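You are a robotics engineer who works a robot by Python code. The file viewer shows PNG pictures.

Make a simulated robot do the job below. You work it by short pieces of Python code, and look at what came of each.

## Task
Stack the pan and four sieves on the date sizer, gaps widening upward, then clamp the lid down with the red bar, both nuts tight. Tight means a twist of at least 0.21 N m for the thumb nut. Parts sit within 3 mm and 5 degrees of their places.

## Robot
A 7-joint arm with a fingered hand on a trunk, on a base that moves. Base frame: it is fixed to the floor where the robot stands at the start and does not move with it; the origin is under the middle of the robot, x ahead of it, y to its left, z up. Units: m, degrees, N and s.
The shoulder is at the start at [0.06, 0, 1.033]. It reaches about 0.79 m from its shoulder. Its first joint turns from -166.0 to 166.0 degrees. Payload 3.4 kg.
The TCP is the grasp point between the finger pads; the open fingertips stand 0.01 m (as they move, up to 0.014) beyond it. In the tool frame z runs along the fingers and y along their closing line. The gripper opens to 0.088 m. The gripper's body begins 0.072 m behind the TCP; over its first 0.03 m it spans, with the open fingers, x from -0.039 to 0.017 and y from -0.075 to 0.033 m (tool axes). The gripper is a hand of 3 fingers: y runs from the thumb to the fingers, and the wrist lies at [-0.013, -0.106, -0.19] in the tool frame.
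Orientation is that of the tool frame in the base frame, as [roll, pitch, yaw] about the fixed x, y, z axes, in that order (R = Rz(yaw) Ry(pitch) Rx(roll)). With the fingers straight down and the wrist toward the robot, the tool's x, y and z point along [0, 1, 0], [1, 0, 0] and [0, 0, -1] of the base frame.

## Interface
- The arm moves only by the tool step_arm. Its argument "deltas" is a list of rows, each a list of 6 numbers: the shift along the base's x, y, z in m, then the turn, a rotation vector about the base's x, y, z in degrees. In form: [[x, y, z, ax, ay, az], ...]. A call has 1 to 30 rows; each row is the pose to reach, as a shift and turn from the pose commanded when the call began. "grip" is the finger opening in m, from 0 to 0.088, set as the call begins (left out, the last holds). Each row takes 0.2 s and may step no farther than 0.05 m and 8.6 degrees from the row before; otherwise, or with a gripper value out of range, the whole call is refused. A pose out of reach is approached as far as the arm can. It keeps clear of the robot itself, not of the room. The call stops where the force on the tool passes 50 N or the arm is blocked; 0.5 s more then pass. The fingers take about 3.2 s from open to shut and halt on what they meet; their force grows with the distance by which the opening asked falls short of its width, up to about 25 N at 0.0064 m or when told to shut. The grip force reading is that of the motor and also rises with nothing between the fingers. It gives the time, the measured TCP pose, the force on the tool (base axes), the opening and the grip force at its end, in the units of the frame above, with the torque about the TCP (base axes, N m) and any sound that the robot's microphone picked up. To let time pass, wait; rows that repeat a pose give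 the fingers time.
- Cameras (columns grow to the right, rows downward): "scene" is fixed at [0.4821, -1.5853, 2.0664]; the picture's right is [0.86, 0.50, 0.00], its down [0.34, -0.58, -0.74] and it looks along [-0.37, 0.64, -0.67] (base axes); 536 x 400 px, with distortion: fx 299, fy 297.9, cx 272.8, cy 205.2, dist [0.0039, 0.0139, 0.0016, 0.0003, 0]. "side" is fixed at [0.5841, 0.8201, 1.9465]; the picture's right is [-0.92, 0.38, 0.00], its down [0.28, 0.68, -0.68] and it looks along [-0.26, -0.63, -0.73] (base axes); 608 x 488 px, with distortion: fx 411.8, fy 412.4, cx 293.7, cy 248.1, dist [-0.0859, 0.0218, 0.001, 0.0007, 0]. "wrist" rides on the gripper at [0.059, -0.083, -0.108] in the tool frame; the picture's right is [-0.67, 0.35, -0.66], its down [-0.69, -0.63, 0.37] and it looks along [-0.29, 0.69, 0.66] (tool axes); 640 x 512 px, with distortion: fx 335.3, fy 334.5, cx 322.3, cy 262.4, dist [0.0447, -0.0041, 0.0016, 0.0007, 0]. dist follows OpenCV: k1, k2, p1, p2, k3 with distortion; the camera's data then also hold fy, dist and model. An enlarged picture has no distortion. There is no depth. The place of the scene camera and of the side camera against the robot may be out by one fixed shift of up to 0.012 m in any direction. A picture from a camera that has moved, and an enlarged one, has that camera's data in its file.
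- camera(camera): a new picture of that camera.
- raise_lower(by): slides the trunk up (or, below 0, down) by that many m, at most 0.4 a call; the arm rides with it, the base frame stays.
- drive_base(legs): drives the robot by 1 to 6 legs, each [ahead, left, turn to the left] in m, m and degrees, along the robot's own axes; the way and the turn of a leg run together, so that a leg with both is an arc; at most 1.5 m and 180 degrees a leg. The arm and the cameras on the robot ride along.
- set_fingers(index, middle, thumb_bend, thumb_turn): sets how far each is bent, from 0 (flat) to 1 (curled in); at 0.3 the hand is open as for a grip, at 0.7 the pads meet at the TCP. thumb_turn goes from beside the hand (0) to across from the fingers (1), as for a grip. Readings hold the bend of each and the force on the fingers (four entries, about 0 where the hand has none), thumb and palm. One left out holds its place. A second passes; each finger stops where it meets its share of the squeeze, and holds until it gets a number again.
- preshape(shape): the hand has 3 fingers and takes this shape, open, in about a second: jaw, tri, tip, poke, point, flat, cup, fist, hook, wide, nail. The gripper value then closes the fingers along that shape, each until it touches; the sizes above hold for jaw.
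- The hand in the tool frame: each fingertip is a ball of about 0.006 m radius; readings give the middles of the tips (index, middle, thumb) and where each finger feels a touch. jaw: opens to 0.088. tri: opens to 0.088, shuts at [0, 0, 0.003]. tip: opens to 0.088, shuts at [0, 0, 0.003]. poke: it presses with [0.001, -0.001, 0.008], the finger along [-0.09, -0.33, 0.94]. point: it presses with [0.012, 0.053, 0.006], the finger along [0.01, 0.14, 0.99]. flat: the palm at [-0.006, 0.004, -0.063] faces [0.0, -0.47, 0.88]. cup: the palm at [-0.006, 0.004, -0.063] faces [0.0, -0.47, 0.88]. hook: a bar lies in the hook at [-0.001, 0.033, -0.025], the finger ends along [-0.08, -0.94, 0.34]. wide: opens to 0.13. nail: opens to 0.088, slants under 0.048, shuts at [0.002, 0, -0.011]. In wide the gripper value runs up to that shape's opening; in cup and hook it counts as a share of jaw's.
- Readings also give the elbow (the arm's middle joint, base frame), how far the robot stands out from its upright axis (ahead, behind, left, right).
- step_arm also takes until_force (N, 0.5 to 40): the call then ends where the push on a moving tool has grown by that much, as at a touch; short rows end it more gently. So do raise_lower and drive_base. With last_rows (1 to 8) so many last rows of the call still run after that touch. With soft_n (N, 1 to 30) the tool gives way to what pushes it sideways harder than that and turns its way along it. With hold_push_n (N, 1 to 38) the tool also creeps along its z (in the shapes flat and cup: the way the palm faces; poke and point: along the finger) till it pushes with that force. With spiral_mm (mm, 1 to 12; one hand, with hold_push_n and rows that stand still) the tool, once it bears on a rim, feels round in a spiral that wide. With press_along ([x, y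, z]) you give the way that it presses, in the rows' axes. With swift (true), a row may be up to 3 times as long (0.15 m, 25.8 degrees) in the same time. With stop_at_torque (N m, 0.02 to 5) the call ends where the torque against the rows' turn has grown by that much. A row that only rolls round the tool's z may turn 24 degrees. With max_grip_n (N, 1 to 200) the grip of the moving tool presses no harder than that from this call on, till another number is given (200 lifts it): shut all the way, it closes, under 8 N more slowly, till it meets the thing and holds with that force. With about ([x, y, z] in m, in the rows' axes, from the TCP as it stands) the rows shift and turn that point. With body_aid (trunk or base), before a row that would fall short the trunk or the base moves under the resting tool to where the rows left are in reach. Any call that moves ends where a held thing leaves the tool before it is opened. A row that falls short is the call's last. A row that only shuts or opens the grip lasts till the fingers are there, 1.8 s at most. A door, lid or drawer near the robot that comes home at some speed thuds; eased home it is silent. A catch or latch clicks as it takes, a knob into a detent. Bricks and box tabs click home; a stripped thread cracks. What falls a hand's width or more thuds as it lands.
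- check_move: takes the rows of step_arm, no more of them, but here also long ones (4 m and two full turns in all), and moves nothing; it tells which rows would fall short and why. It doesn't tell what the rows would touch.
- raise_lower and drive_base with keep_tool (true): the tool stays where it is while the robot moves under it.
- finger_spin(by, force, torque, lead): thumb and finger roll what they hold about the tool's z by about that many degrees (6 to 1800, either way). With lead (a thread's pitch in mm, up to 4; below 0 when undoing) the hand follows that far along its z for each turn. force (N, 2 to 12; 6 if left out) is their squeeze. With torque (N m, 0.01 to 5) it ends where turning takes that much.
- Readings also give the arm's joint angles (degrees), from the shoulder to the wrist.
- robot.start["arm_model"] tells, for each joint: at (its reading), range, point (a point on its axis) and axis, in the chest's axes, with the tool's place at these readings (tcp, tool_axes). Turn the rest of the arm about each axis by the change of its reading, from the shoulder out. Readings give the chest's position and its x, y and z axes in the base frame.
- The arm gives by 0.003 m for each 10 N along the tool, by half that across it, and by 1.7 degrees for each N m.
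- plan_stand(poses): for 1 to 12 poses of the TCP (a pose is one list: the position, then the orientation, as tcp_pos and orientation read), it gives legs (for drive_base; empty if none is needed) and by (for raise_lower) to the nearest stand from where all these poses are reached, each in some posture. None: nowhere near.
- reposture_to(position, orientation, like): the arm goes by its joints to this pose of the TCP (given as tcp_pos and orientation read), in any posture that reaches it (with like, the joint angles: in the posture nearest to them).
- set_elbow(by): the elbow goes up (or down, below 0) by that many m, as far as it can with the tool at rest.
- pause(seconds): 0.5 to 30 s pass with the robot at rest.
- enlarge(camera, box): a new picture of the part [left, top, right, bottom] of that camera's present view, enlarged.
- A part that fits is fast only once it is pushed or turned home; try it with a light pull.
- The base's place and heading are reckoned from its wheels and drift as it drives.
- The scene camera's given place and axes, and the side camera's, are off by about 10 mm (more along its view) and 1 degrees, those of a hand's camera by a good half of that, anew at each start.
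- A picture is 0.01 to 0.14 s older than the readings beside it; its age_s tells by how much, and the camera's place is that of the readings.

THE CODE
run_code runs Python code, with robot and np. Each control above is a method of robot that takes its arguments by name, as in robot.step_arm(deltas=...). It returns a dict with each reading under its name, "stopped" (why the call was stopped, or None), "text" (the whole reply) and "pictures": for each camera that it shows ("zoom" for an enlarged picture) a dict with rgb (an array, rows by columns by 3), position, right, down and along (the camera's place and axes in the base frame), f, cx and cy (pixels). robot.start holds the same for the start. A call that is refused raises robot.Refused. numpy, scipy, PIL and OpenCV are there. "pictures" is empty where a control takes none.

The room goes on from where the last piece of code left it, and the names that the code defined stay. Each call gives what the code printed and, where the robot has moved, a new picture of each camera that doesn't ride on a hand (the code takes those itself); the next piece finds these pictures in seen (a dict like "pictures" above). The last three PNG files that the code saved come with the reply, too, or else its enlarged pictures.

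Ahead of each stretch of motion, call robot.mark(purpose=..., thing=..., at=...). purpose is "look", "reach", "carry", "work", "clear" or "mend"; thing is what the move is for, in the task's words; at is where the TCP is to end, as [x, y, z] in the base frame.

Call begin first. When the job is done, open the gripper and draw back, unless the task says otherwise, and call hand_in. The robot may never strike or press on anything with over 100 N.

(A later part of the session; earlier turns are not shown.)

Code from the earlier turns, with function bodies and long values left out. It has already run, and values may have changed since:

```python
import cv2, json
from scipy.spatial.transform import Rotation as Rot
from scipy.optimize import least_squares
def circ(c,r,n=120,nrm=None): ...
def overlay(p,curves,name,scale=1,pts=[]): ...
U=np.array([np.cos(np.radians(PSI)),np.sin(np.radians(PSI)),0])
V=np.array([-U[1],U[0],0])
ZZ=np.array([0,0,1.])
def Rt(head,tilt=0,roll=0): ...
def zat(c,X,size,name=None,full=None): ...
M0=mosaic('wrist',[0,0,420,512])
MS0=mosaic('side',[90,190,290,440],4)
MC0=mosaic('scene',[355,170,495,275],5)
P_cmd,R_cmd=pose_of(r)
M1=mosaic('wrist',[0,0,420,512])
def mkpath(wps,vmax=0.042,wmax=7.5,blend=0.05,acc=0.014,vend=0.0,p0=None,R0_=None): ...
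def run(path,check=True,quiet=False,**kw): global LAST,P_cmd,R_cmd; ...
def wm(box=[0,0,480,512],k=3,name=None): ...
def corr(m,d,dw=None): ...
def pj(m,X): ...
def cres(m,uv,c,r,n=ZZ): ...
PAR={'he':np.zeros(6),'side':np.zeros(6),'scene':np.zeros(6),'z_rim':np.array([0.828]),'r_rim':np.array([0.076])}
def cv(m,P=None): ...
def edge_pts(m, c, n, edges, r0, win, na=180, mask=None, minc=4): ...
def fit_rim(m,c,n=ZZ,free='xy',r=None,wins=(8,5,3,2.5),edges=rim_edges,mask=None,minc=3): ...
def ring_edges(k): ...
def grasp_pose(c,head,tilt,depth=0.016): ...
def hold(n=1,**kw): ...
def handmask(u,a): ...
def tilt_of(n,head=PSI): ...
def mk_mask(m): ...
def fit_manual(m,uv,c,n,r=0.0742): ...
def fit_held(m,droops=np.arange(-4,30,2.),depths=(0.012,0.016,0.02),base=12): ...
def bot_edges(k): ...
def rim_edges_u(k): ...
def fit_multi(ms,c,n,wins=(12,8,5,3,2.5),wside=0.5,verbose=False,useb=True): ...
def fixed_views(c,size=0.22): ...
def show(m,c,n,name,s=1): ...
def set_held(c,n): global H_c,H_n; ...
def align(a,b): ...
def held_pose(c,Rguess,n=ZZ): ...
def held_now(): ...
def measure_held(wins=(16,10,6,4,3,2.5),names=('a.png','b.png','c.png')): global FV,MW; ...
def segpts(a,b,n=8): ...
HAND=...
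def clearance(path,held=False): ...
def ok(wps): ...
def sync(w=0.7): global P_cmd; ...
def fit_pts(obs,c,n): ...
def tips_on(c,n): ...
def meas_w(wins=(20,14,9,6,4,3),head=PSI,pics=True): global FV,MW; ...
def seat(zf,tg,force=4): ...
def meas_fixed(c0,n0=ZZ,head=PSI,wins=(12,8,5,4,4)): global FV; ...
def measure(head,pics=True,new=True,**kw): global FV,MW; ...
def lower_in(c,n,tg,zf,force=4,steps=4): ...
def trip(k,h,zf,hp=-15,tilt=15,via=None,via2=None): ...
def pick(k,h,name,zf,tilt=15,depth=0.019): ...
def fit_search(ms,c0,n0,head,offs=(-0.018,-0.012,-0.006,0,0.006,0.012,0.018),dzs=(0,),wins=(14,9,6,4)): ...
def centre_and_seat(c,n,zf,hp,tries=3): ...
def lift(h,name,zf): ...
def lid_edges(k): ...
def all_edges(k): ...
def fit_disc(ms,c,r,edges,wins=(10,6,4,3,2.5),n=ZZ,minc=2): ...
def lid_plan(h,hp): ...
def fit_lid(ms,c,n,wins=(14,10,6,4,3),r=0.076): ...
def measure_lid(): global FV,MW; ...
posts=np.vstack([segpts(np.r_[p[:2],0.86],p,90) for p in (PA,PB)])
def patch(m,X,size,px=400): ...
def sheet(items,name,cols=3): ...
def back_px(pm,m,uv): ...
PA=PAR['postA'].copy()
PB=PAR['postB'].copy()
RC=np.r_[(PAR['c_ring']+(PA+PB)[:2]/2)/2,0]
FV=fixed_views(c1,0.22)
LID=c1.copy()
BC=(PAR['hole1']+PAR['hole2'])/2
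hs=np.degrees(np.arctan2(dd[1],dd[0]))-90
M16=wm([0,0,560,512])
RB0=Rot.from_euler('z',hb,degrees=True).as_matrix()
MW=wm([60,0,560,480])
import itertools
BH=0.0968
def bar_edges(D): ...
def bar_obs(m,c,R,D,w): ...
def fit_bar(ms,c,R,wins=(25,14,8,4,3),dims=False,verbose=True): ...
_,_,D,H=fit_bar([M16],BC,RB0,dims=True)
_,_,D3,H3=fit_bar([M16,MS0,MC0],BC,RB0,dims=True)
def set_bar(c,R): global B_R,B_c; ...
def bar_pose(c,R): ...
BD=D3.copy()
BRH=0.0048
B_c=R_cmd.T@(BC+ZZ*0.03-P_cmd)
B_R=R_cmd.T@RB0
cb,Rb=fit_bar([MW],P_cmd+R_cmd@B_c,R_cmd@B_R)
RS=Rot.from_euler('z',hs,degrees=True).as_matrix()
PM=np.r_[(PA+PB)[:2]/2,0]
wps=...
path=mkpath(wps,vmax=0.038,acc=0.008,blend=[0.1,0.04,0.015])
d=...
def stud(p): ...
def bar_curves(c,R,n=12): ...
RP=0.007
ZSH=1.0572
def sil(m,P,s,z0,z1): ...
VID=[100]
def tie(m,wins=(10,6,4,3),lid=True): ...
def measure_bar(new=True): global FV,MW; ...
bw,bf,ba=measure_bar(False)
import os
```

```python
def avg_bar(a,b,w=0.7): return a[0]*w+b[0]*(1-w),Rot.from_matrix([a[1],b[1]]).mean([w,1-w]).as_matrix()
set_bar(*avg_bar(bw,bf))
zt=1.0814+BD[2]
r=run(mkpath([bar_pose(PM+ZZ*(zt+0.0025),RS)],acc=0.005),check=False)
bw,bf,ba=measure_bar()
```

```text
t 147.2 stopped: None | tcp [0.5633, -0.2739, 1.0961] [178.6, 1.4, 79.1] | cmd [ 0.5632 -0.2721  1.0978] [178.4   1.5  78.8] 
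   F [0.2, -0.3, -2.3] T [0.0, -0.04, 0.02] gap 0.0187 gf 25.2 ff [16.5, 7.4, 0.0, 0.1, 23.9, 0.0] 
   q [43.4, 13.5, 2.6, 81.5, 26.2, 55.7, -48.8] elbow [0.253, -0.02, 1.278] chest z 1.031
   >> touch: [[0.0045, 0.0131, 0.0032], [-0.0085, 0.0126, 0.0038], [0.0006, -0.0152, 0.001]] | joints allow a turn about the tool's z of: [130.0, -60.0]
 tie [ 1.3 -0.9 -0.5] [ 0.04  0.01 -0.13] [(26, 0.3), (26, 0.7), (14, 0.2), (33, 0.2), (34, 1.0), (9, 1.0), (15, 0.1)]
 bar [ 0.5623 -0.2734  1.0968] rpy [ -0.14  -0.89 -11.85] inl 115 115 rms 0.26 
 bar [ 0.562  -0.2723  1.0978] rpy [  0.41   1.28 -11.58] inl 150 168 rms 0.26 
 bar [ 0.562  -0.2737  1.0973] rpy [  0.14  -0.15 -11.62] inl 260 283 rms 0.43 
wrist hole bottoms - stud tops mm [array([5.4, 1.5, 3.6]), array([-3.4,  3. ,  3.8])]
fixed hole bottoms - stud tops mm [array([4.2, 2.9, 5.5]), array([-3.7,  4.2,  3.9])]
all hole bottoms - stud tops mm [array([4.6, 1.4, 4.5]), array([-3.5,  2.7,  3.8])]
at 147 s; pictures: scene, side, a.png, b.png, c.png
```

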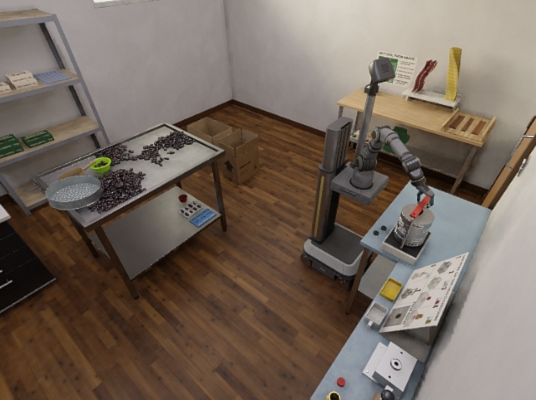

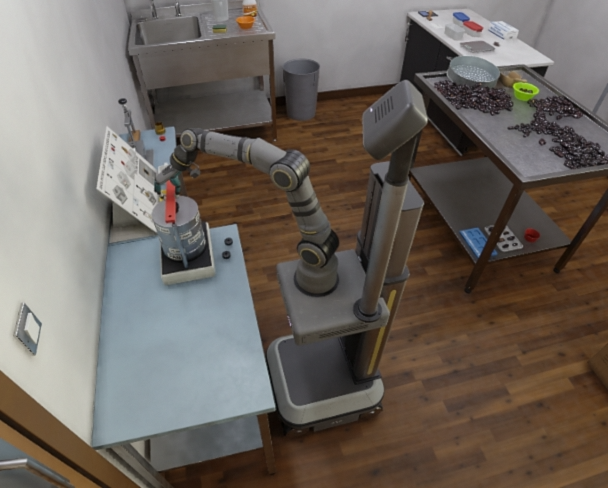

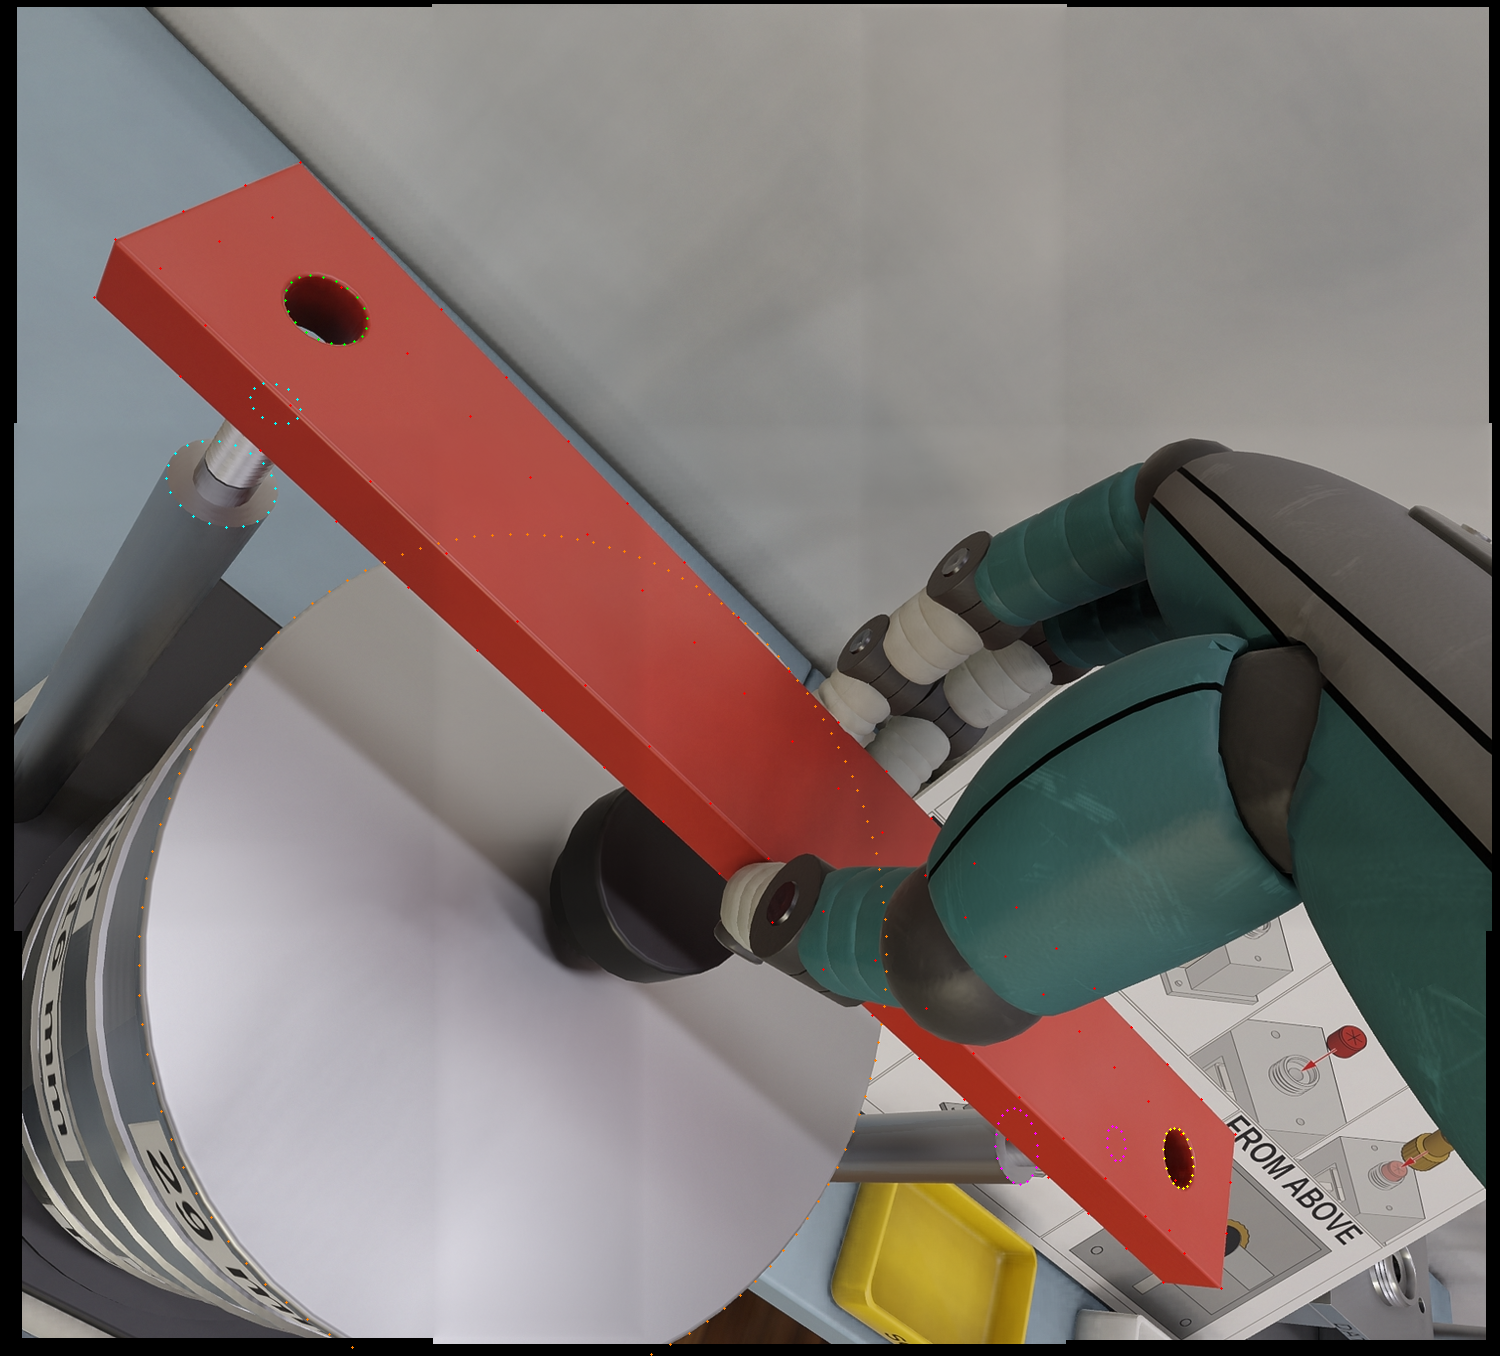

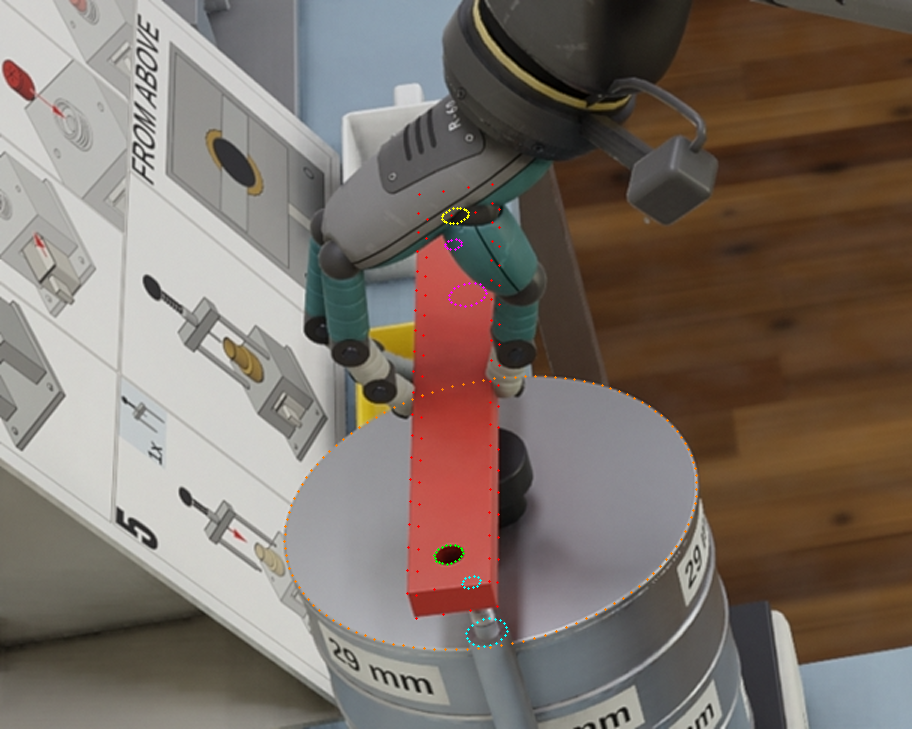

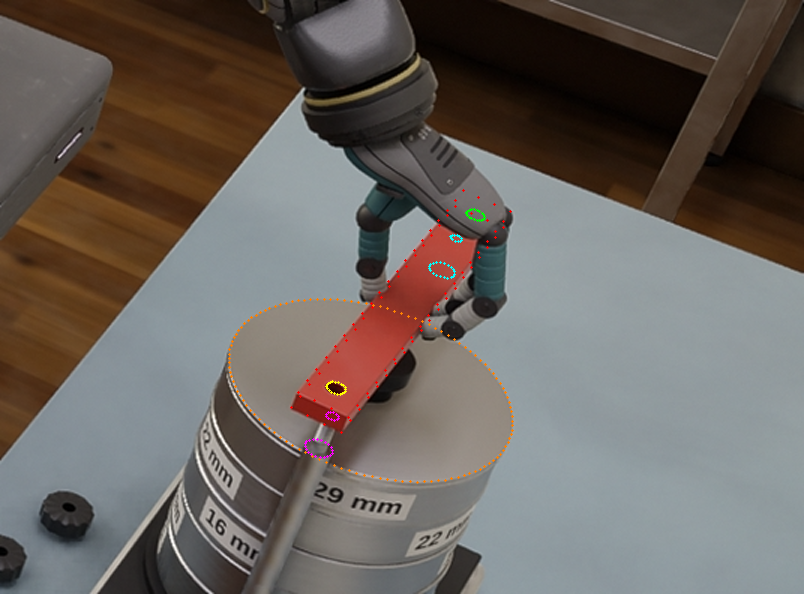

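```python
set_bar(*avg_bar(bw,bf,0.8))
zb=1.057+BD[2]
r=run([bar_pose(PM+ZZ*z,RS) for z in (zt+0.0025,zt+0.001,zt-0.002,zt-0.005,zt-0.008)],until_force=3,check=False)
bw,bf,ba=measure_bar()
```

```text
t 148.8 stopped: None | tcp [0.5624, -0.2767, 1.0828] [178.9, 1.2, 81.6] | cmd [ 0.5624 -0.2746  1.0859] [178.9   1.4  81.4] 
   F [0.1, -1.1, -1.9] T [0.04, -0.02, 0.01] gap 0.0187 gf 25.2 ff [16.4, 7.5, 0.0, 0.1, 23.9, 0.1] 
   q [44.6, 15.1, 3.0, 81.5, 28.1, 56.2, -53.0] elbow [0.255, -0.029, 1.2739] chest z 1.031
   >> touch: [[0.0052, 0.0132, 0.0035], [-0.0088, 0.0135, 0.0024], [0.0012, -0.0145, 0.0014]] | joints allow a turn about the tool's z of: [140.0, -60.0]
 tie [ 0.1  0.3 -1.4] [ 0.01  0.03 -0.14] [(38, 0.1), (9, 0.2), (3, 1.1), (37, 0.2), (27, 1.0), (7, 1.0), (14, 0.2)]
 bar [ 0.5615 -0.2765  1.0844] rpy [ 0.37 -0.57 -9.17] inl 108 110 rms 0.22 
 bar [ 0.5611 -0.2762  1.0857] rpy [ 0.37  2.13 -9.11] inl 156 177 rms 0.36 
 bar [ 0.5613 -0.2767  1.0848] rpy [ 0.5   0.35 -9.05] inl 248 285 rms 0.47 
wrist hole bottoms - stud tops mm [array([ 0.1, -0.6, -7.9]), array([ 0.2, -0.8, -9.4])]
fixed hole bottoms - stud tops mm [array([-0.9, -0.2, -6.7]), array([-0.6, -0.4, -8.2])]
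all hole bottoms - stud tops mm [array([-0.5, -0.7, -7.3]), array([-0. , -1. , -9.2])]
at 149 s; pictures: scene, side, a.png, b.png, c.png
```

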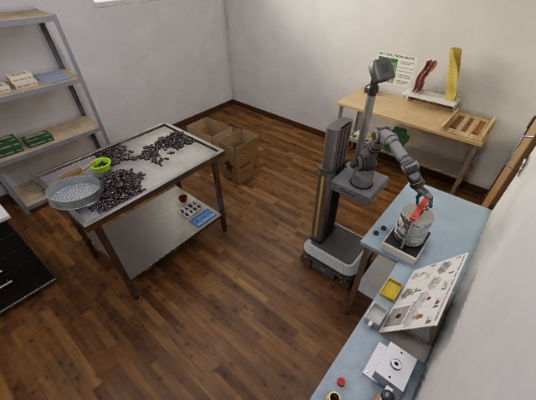

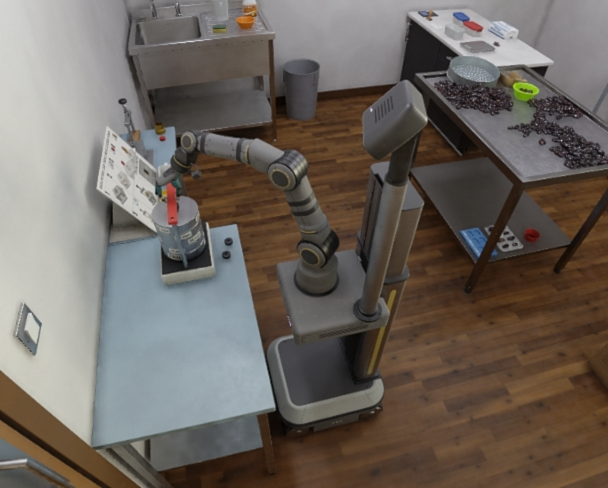

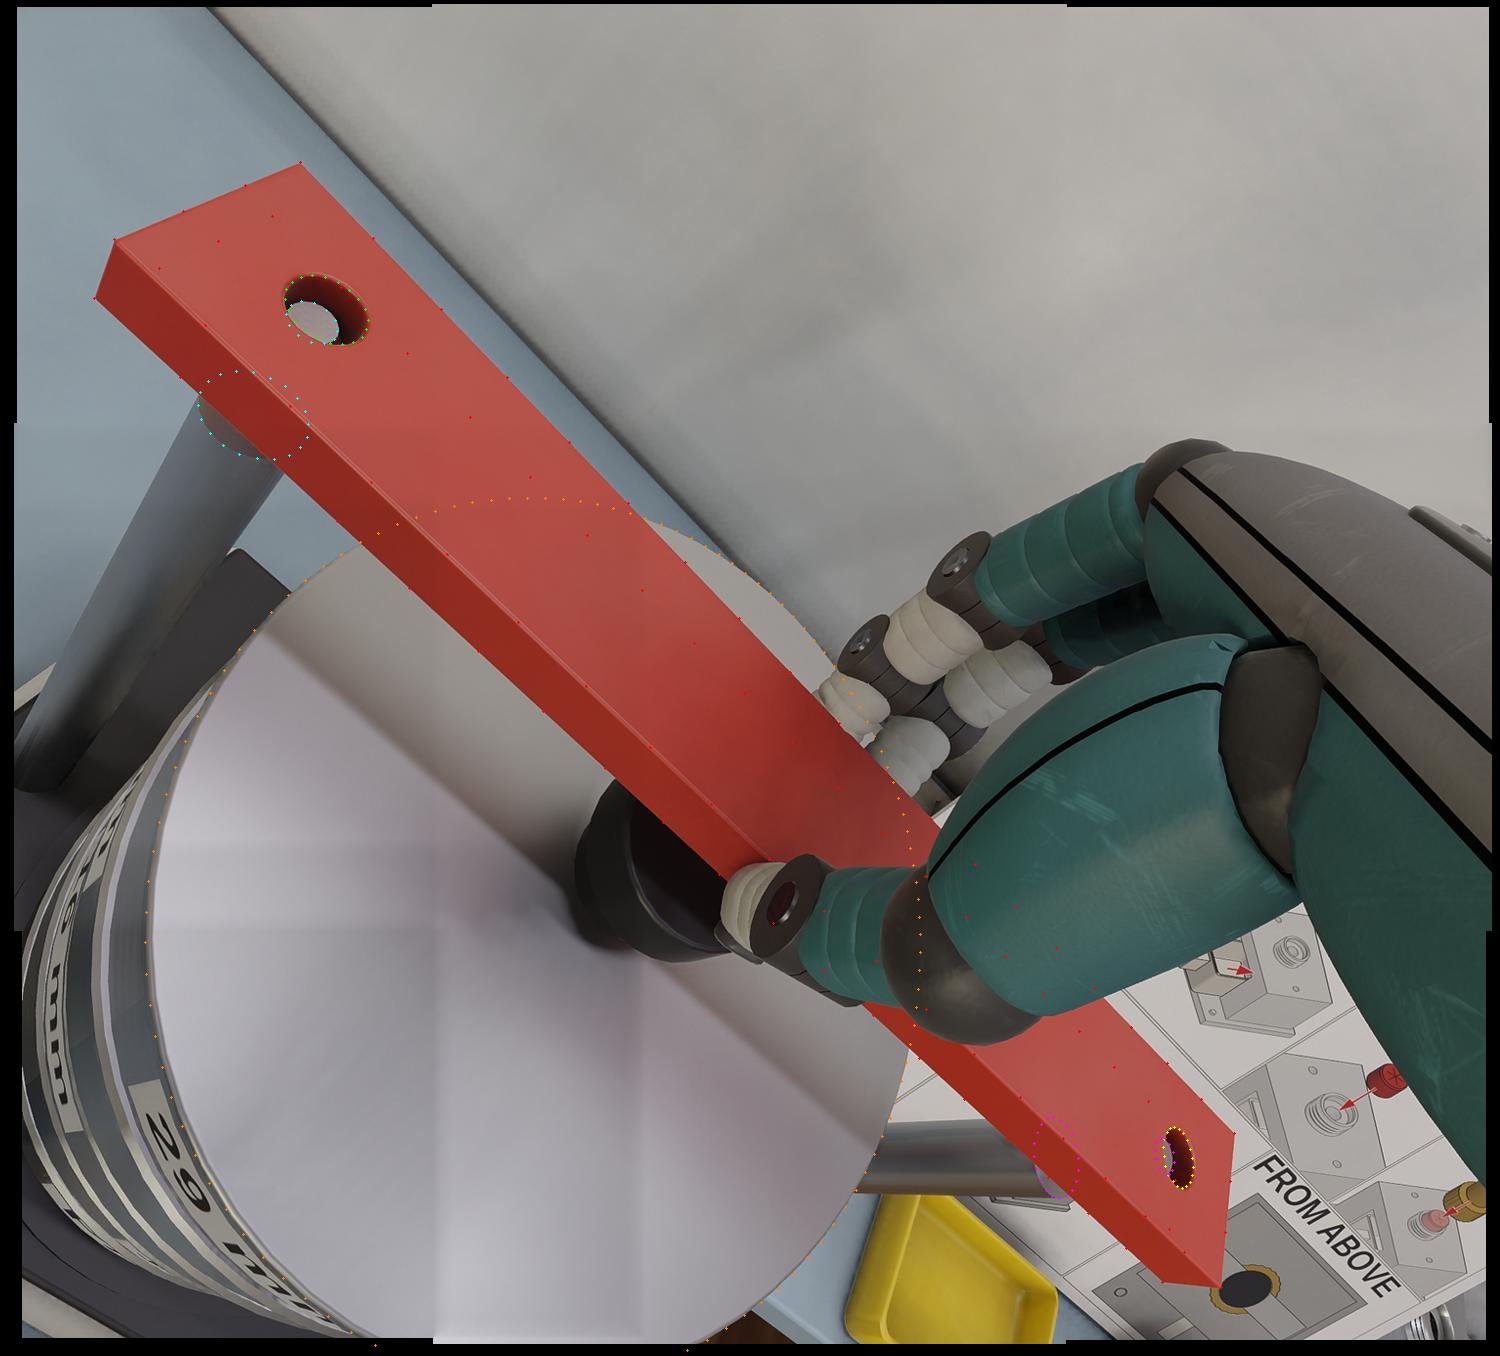

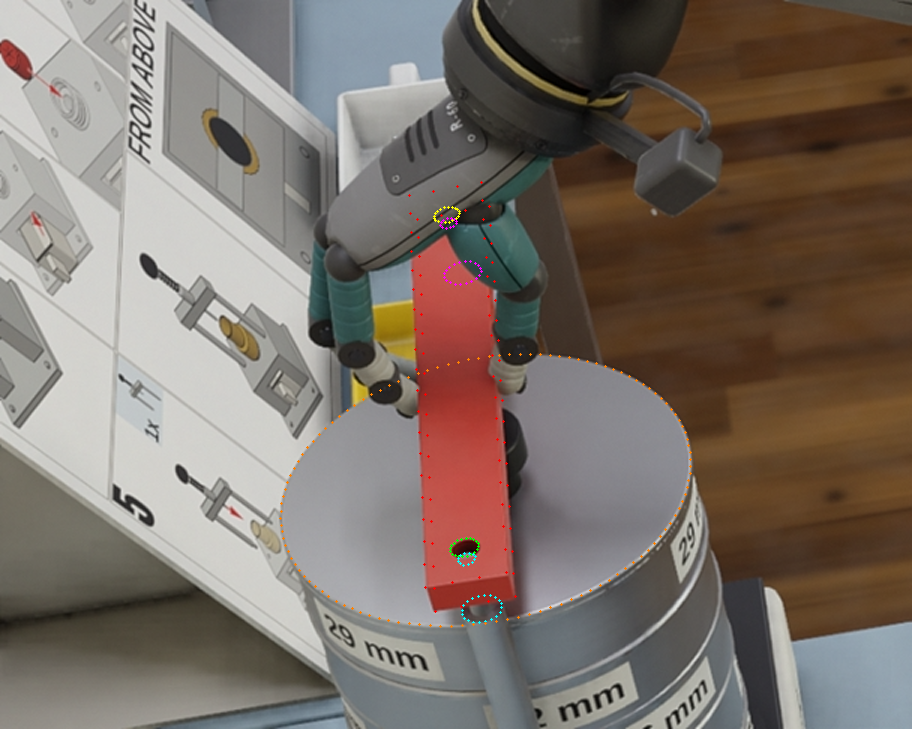

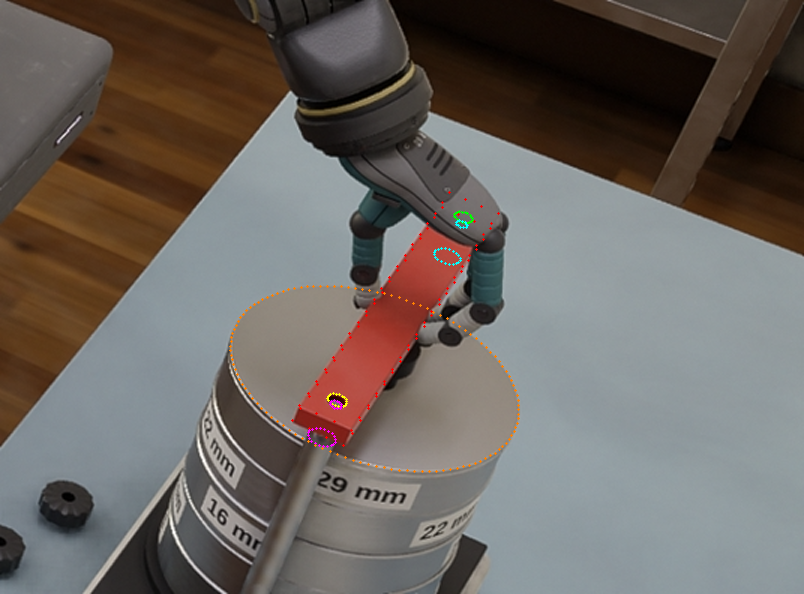

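```python
set_bar(*avg_bar(bw,bf,0.8))
r=run([bar_pose(PM+ZZ*z,RS) for z in (1.081,1.077,1.073,1.070,1.0675,1.066)],until_force=6,check=False)
bw,bf,ba=measure_bar()
```

```text
t 150.7 stopped: stopped in row 6: the force on the tool changed by as much as was asked; the commanded pose now lies on the row's line, as far along as the tool got | tcp [0.5626, -0.2745, 1.0704] [179.1, 1.8, 81.7] | cmd [ 0.5626 -0.2745  1.0704] [179.1   1.8  81.7] 
   F [0.0, -0.4, -2.6] T [0.0, -0.04, -0.01] gap 0.0185 gf 24.8 ff [16.2, 8.0, 0.0, 0.0, 24.3, 0.0] 
   q [44.4, 14.8, 3.1, 84.3, 28.3, 53.5, -54.3] elbow [0.253, -0.0261, 1.2751] chest z 1.031
   >> touch: [[0.005, 0.0126, 0.0026], [-0.0092, 0.0132, 0.0026], [0.0006, -0.0148, 0.0024]] | joints allow a turn about the tool's z of: [140.0, -60.0] | stopped in row 6: the force on the tool changed by as much as was asked; the commanded pose now lies on the row's line, as far along as the tool got
 tie [-0.2  0.2 -1.8] [-0.01  0.01 -0.22] [(40, 0.1), (35, 0.2), (28, 1.0), (3, 0.8), (9, 0.2)]
 bar [ 0.5614 -0.2761  1.0711] rpy [-0.33 -0.72 -9.1 ] inl 108 111 rms 0.28 
 bar [ 0.5611 -0.276   1.0723] rpy [-0.55  1.67 -8.98] inl 153 177 rms 0.44 
 bar [ 0.5611 -0.2764  1.0716] rpy [-0.12  0.21 -8.94] inl 239 279 rms 0.47 
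wrist hole bottoms - stud tops mm [array([ -0.1,  -0.3, -22.4]), array([  0.2,  -0.5, -21.6])]
fixed hole bottoms - stud tops mm [array([ -1.2,  -0.2, -21.6]), array([ -0.4,  -0.5, -20. ])]
all hole bottoms - stud tops mm [array([ -0.9,  -0.5, -21.6]), array([  0. ,  -0.8, -21.4])]
at 151 s; pictures: scene, side, a.png, b.png, c.png
```

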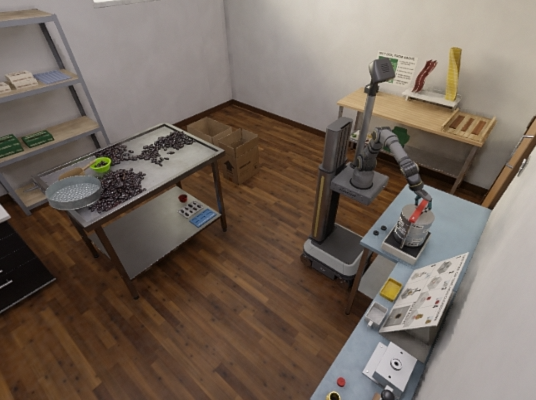

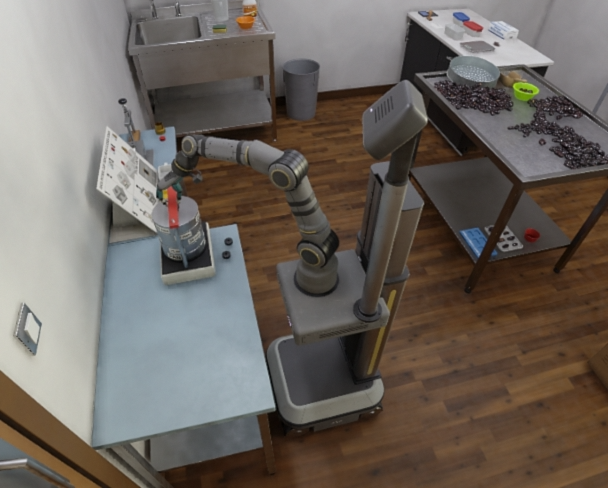

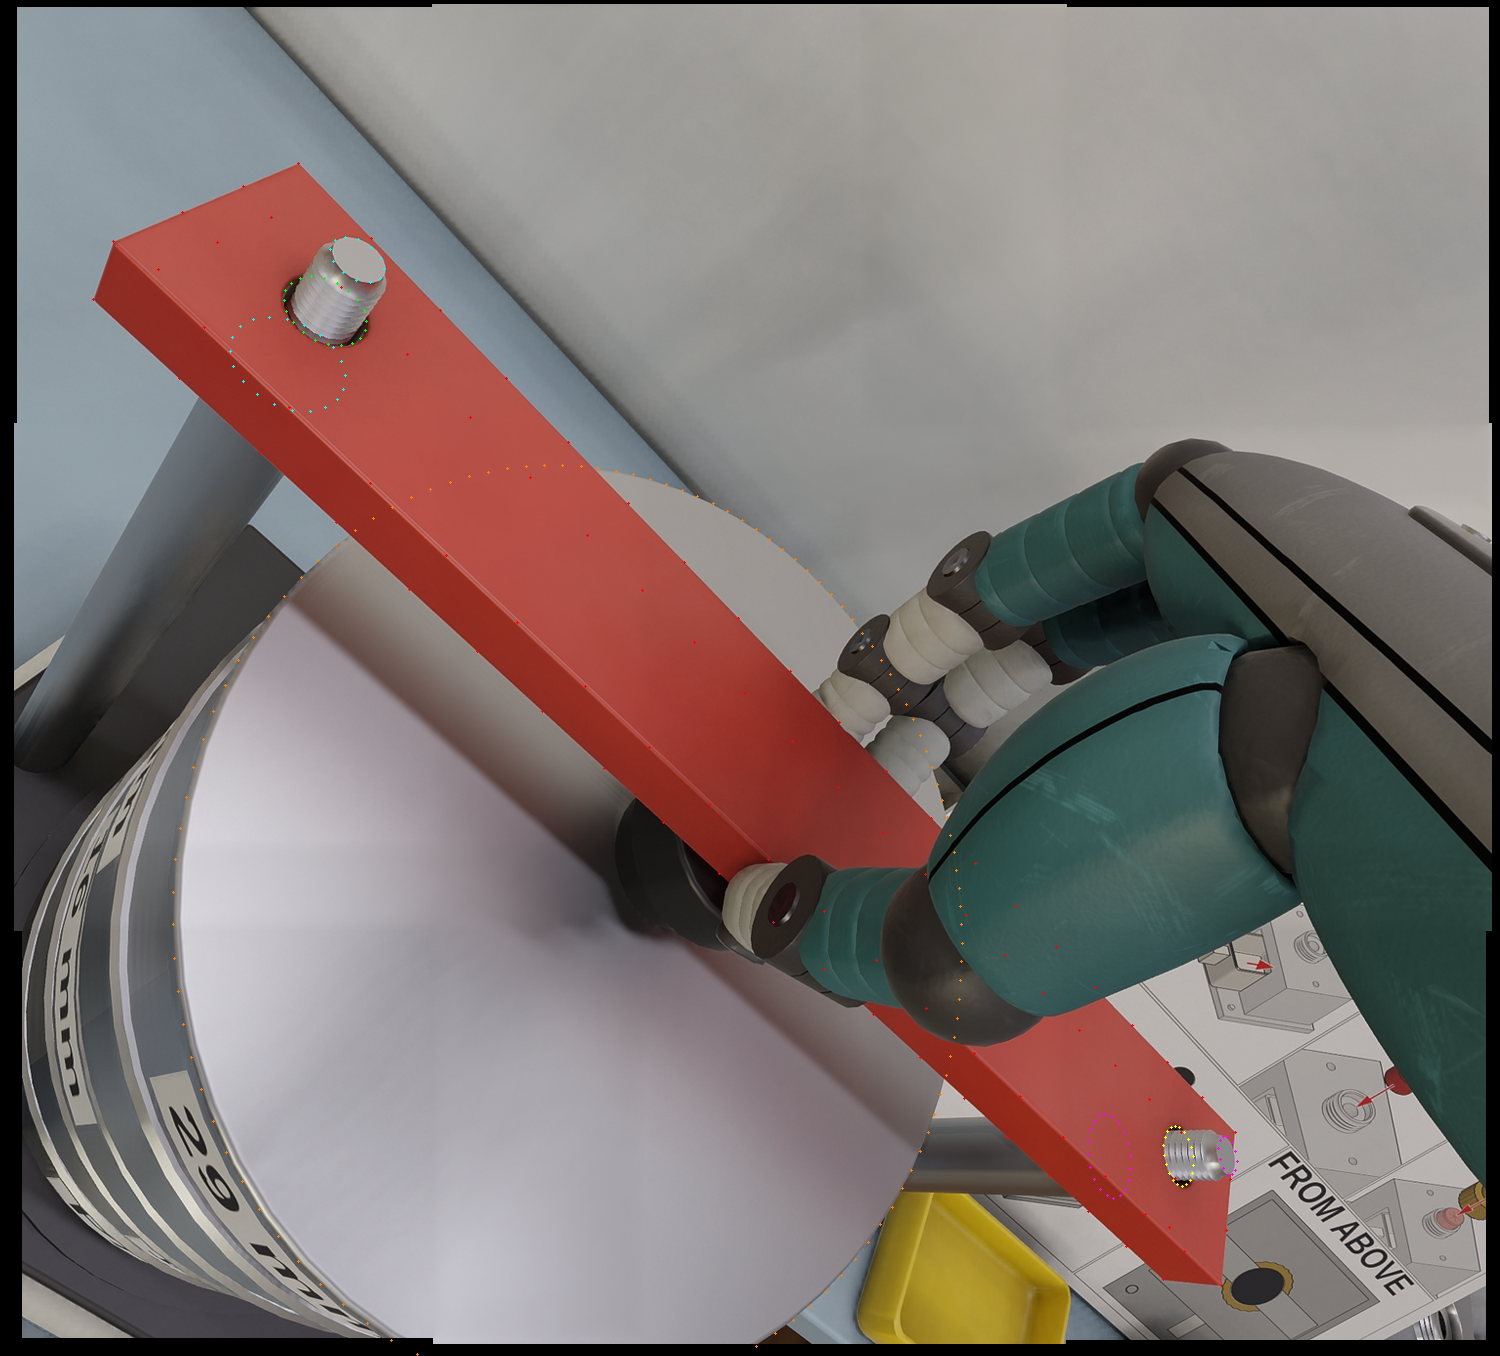

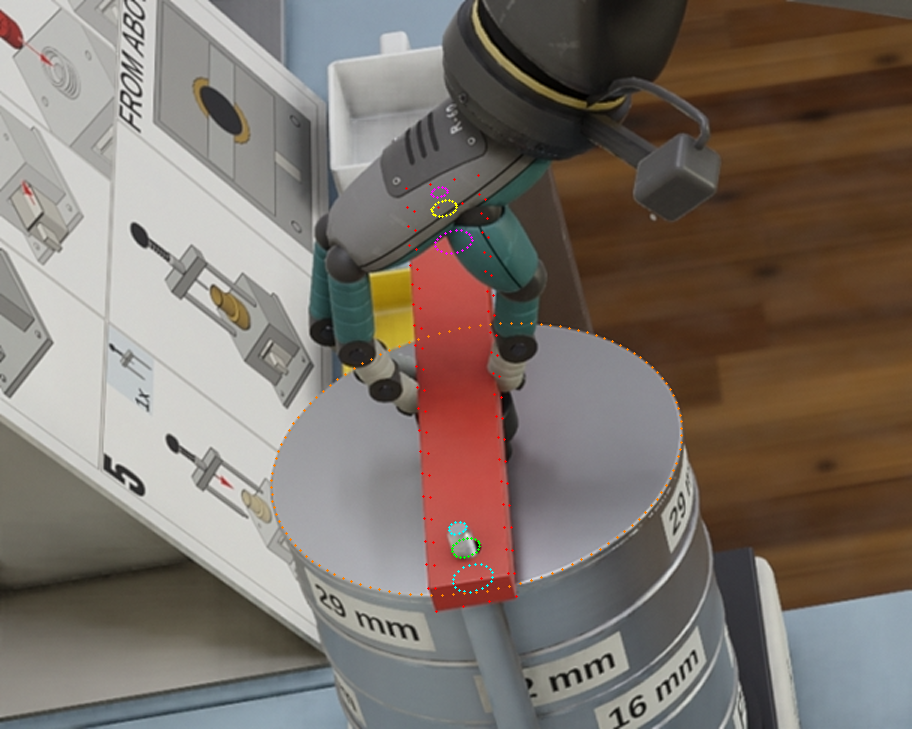

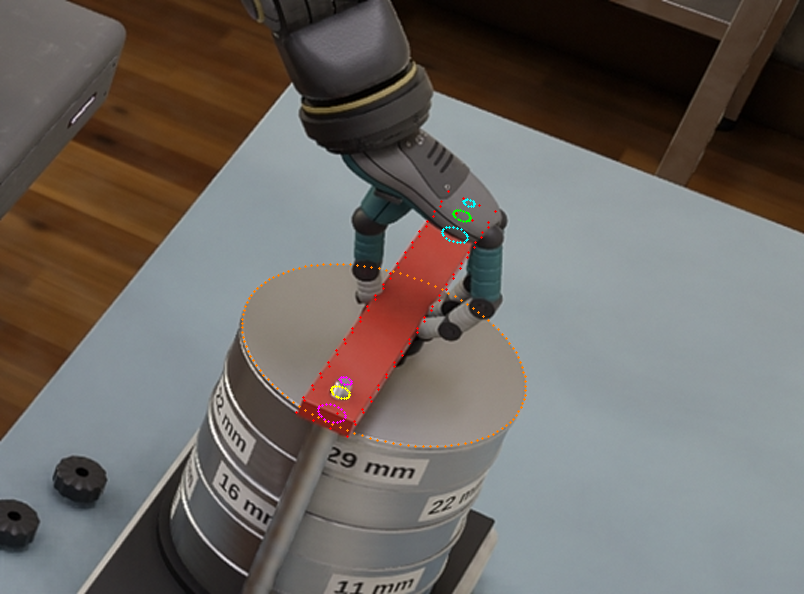

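```python
r=run([(P_cmd-ZZ*0.002,R_cmd)],check=False,quiet=True)
robot.mark(purpose='clear',thing='red bar',at=list(map(float,P_cmd+ZZ*0.04)))
r=hold(1,grip=0.044)
bw,bf,ba=measure_bar();BAR=ba
NV=fixed_views((PAR['nut1']+PAR['nut2'])/2,0.1)
def nut_curves(c,n=ZZ,r=0.015,h=0.016): return [circ(c,0.004,16,n),circ(c-n*0.002,r,24,n),circ(c-n*(h-0.002),r,24,n)]
sheet([(patch(m,PAR[k]-ZZ*0.006,0.05),nut_curves(PAR[k])) for k in('nut1','nut2') for m in NV+[M0,M1]],'a.png',4)
```

```text
t 152.6 stopped: None | tcp [0.5623, -0.2749, 1.0691] [179.1, 1.8, 81.7] | cmd [ 0.5626 -0.2745  1.0684] [179.1   1.8  81.7] 
   F [-0.8, -0.6, -0.1] T [0.04, -0.02, 0.02] gap 0.0422 gf 0.0 ff [0.1, 0.0, 0.0, 0.0, 0.0, 0.1] 
   q [44.4, 14.8, 3.2, 84.8, 28.4, 53.1, -54.4] elbow [0.2546, -0.0272, 1.2719] chest z 1.031
   >> mean force: [0.11, 0.0, -0.79] | joints allow a turn about the tool's z of: [140.0, -60.0]
 tie [ 0.3 -0.1  0.3] [-0.01 -0.01 -0.19] [(45, 0.2), (1, 0.2), (33, 0.2), (24, 0.9), (2, 0.7), (10, 0.2)]
 bar [ 0.5619 -0.2758  1.0687] rpy [ 0.03  0.46 -9.18] inl 104 105 rms 0.27 
 bar [ 0.5616 -0.2749  1.0701] rpy [-0.22  2.55 -9.11] inl 162 185 rms 0.42 
 bar [ 0.5617 -0.2759  1.0691] rpy [ 0.14  1.01 -9.07] inl 243 281 rms 0.49 
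wrist hole bottoms - stud tops mm [array([  0.3,   0.1, -24.2]), array([  0.3,  -0.1, -24.5])]
fixed hole bottoms - stud tops mm [array([ -0.6,   1. , -23.2]), array([ -0.2,   0.8, -22.7])]
all hole bottoms - stud tops mm [array([ -0.2,  -0. , -23.7]), array([  0.2,  -0.3, -24.4])]
at 153 s; pictures: scene, side, b.png, c.png, a.png
```

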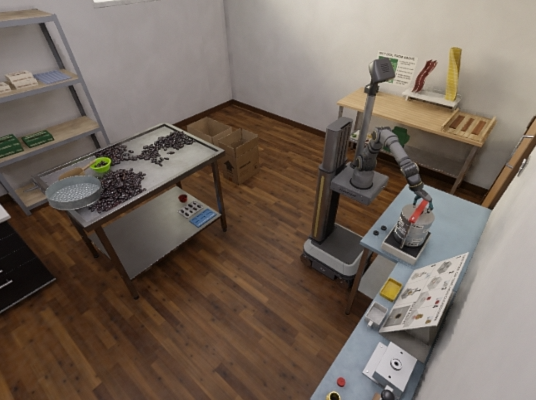

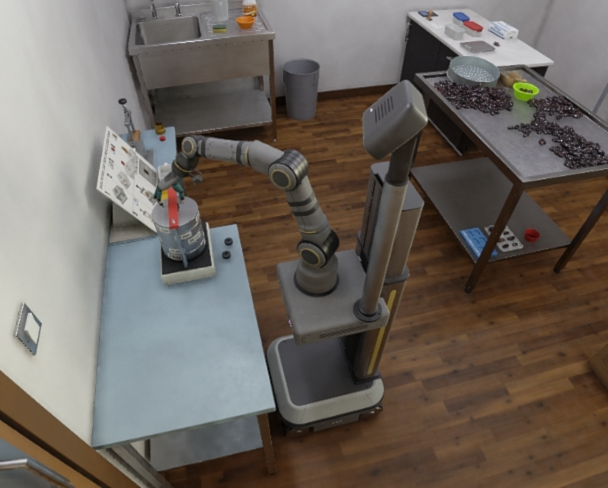

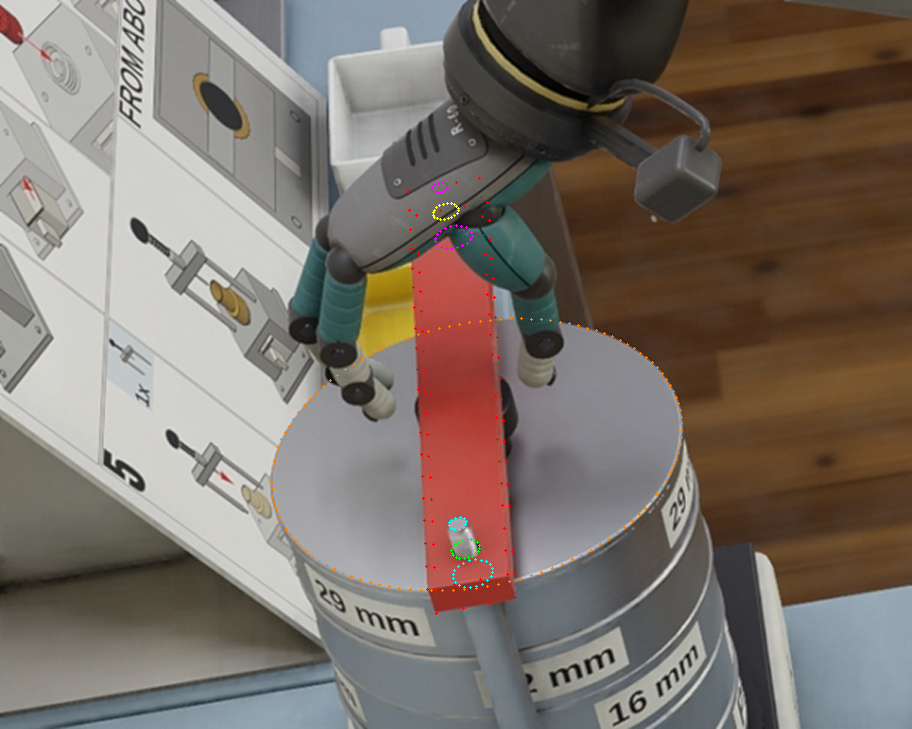

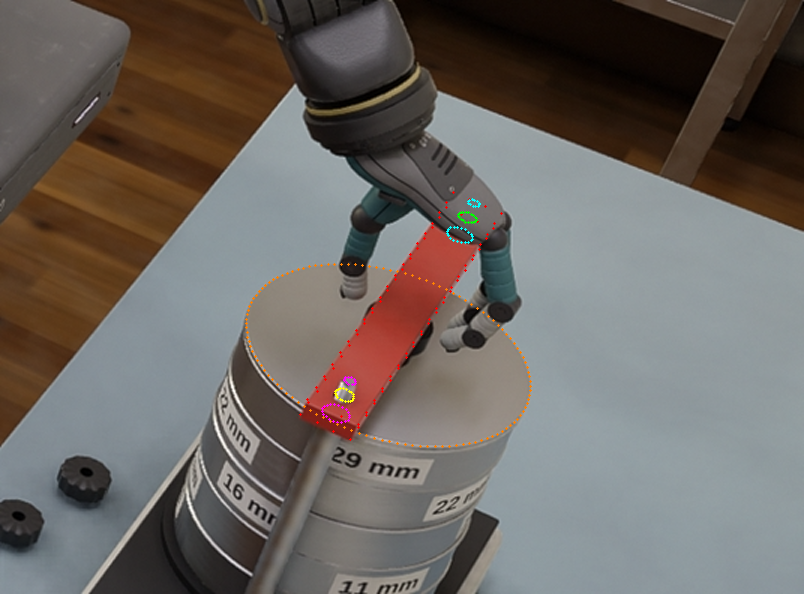

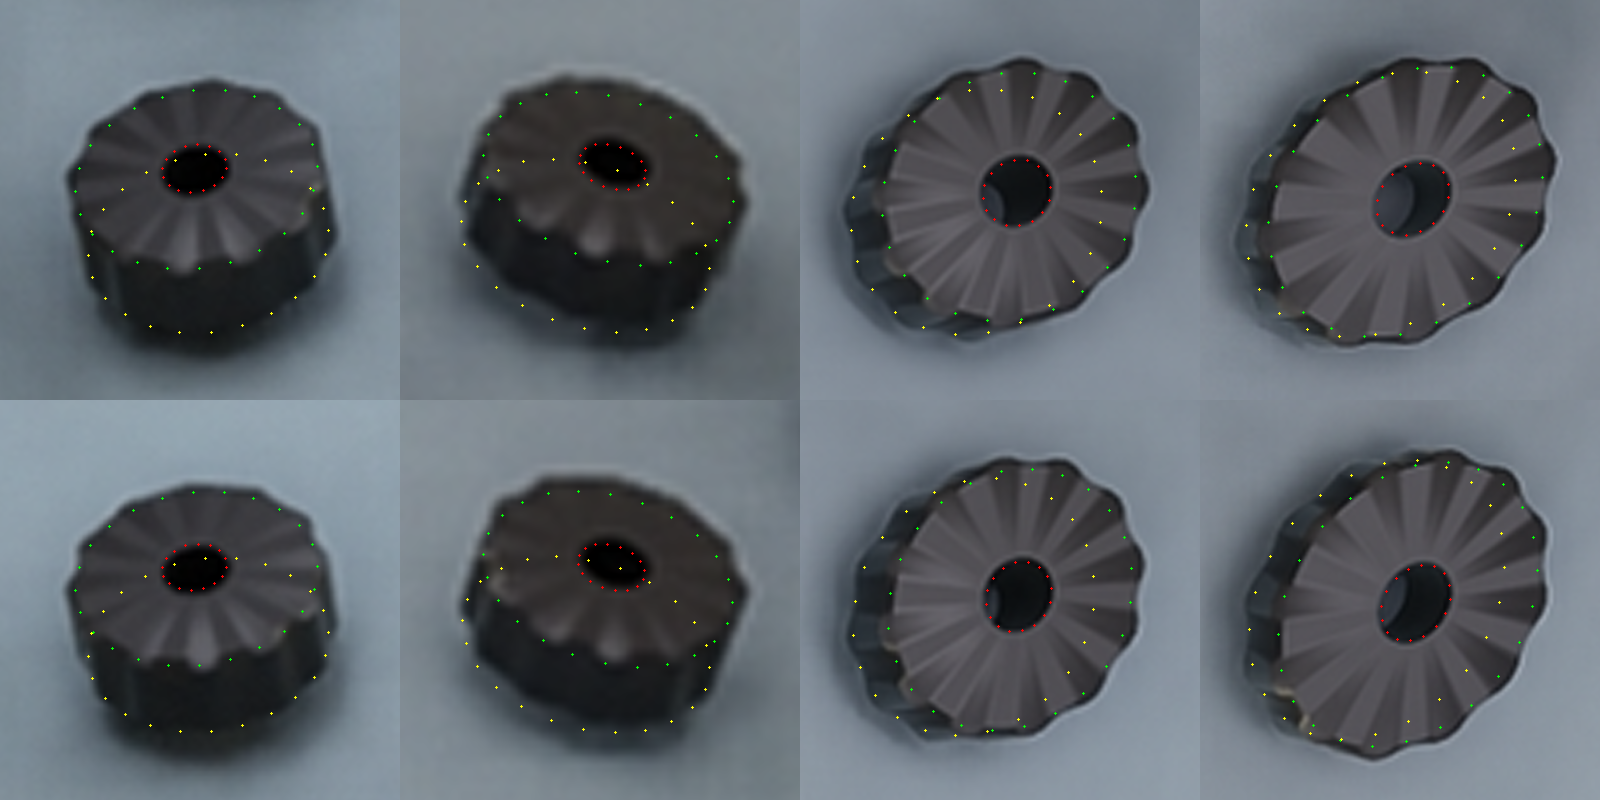

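```python
def clear_sizer(path):
    out=[]
    for p,R in path:
        ds=[]
        for P,rr in HAND:
            X=p+P@R.T;rel=X-RC;u=rel@U;v=rel@V;z=X[:,2]
            box=lambda a,b,c:np.linalg.norm(np.maximum(np.c_[a,b,c],0),axis=1)
            ds.append(min(box(np.hypot(u,v)-0.078,0*u,z-1.033).min(),box(abs(u)-0.014,abs(v)-0.114,abs(z-1.07)-0.015).min(),box(abs(u)-0.095,abs(v)-0.12,z-0.862).min())-rr)
        out.append(min(ds))
    return np.array(out)
hn=-80;Rg=Rt(hn,0);g=np.r_[PAR['nut1'][:2],0.8125]
go=[(P_cmd+ZZ*0.045,R_cmd),(np.array([0.42,-0.235,1.10]),Rt(-50,0)),(g+ZZ*0.16-U*0.012,Rt(-76,0)),(g+ZZ*0.06-U*0.004,Rg),(g,Rg)]
back=[(g+ZZ*0.05,Rg),(np.array([0.43,-0.21,1.12]),Rt(-45,0)),(PA+ZZ*0.04,Rt(-15,0)),(PA,Rt(-15,0))]
path=mkpath(go[:-1],blend=[0.015,0.06,0.04]);cl=clear_sizer(path+go[-1:]);t=ok(go+back);print(cl.round(3),t)
assert cl[3:-1].min()>0.008 and t.startswith('every')
robot.mark(purpose='reach',thing='thumb nut',at=list(map(float,g)))
r=run(path);assert not r['stopped']
r=robot.preshape(shape='tip');LAST=r;print(r['text'])
M17=wm(name='a.png');M17['id']=17
overlay(cv(M17),nut_curves(PAR['nut1'])+nut_curves(PAR['nut2']),'a.png');zat('scene',P_cmd,0.25,'b.png');zat('side',P_cmd,0.25,'c.png');
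```

```text
[-0.011 -0.007  0.006  0.005  0.017  0.039  0.051  0.051  0.047  0.04   0.036  0.035  0.035  0.033  0.028  0.025  0.013] every row is in reach
Traceback (most recent call last):
  File "code82", line 16, in <module>
    assert cl[3:-1].min()>0.008 and t.startswith('every')
           ^^^^^^^^^^^^^^^^^^^^^^^^^^^^^^^^^^^^^^^^^^^^^^
AssertionError
at 153 s; pictures: scene, side
```

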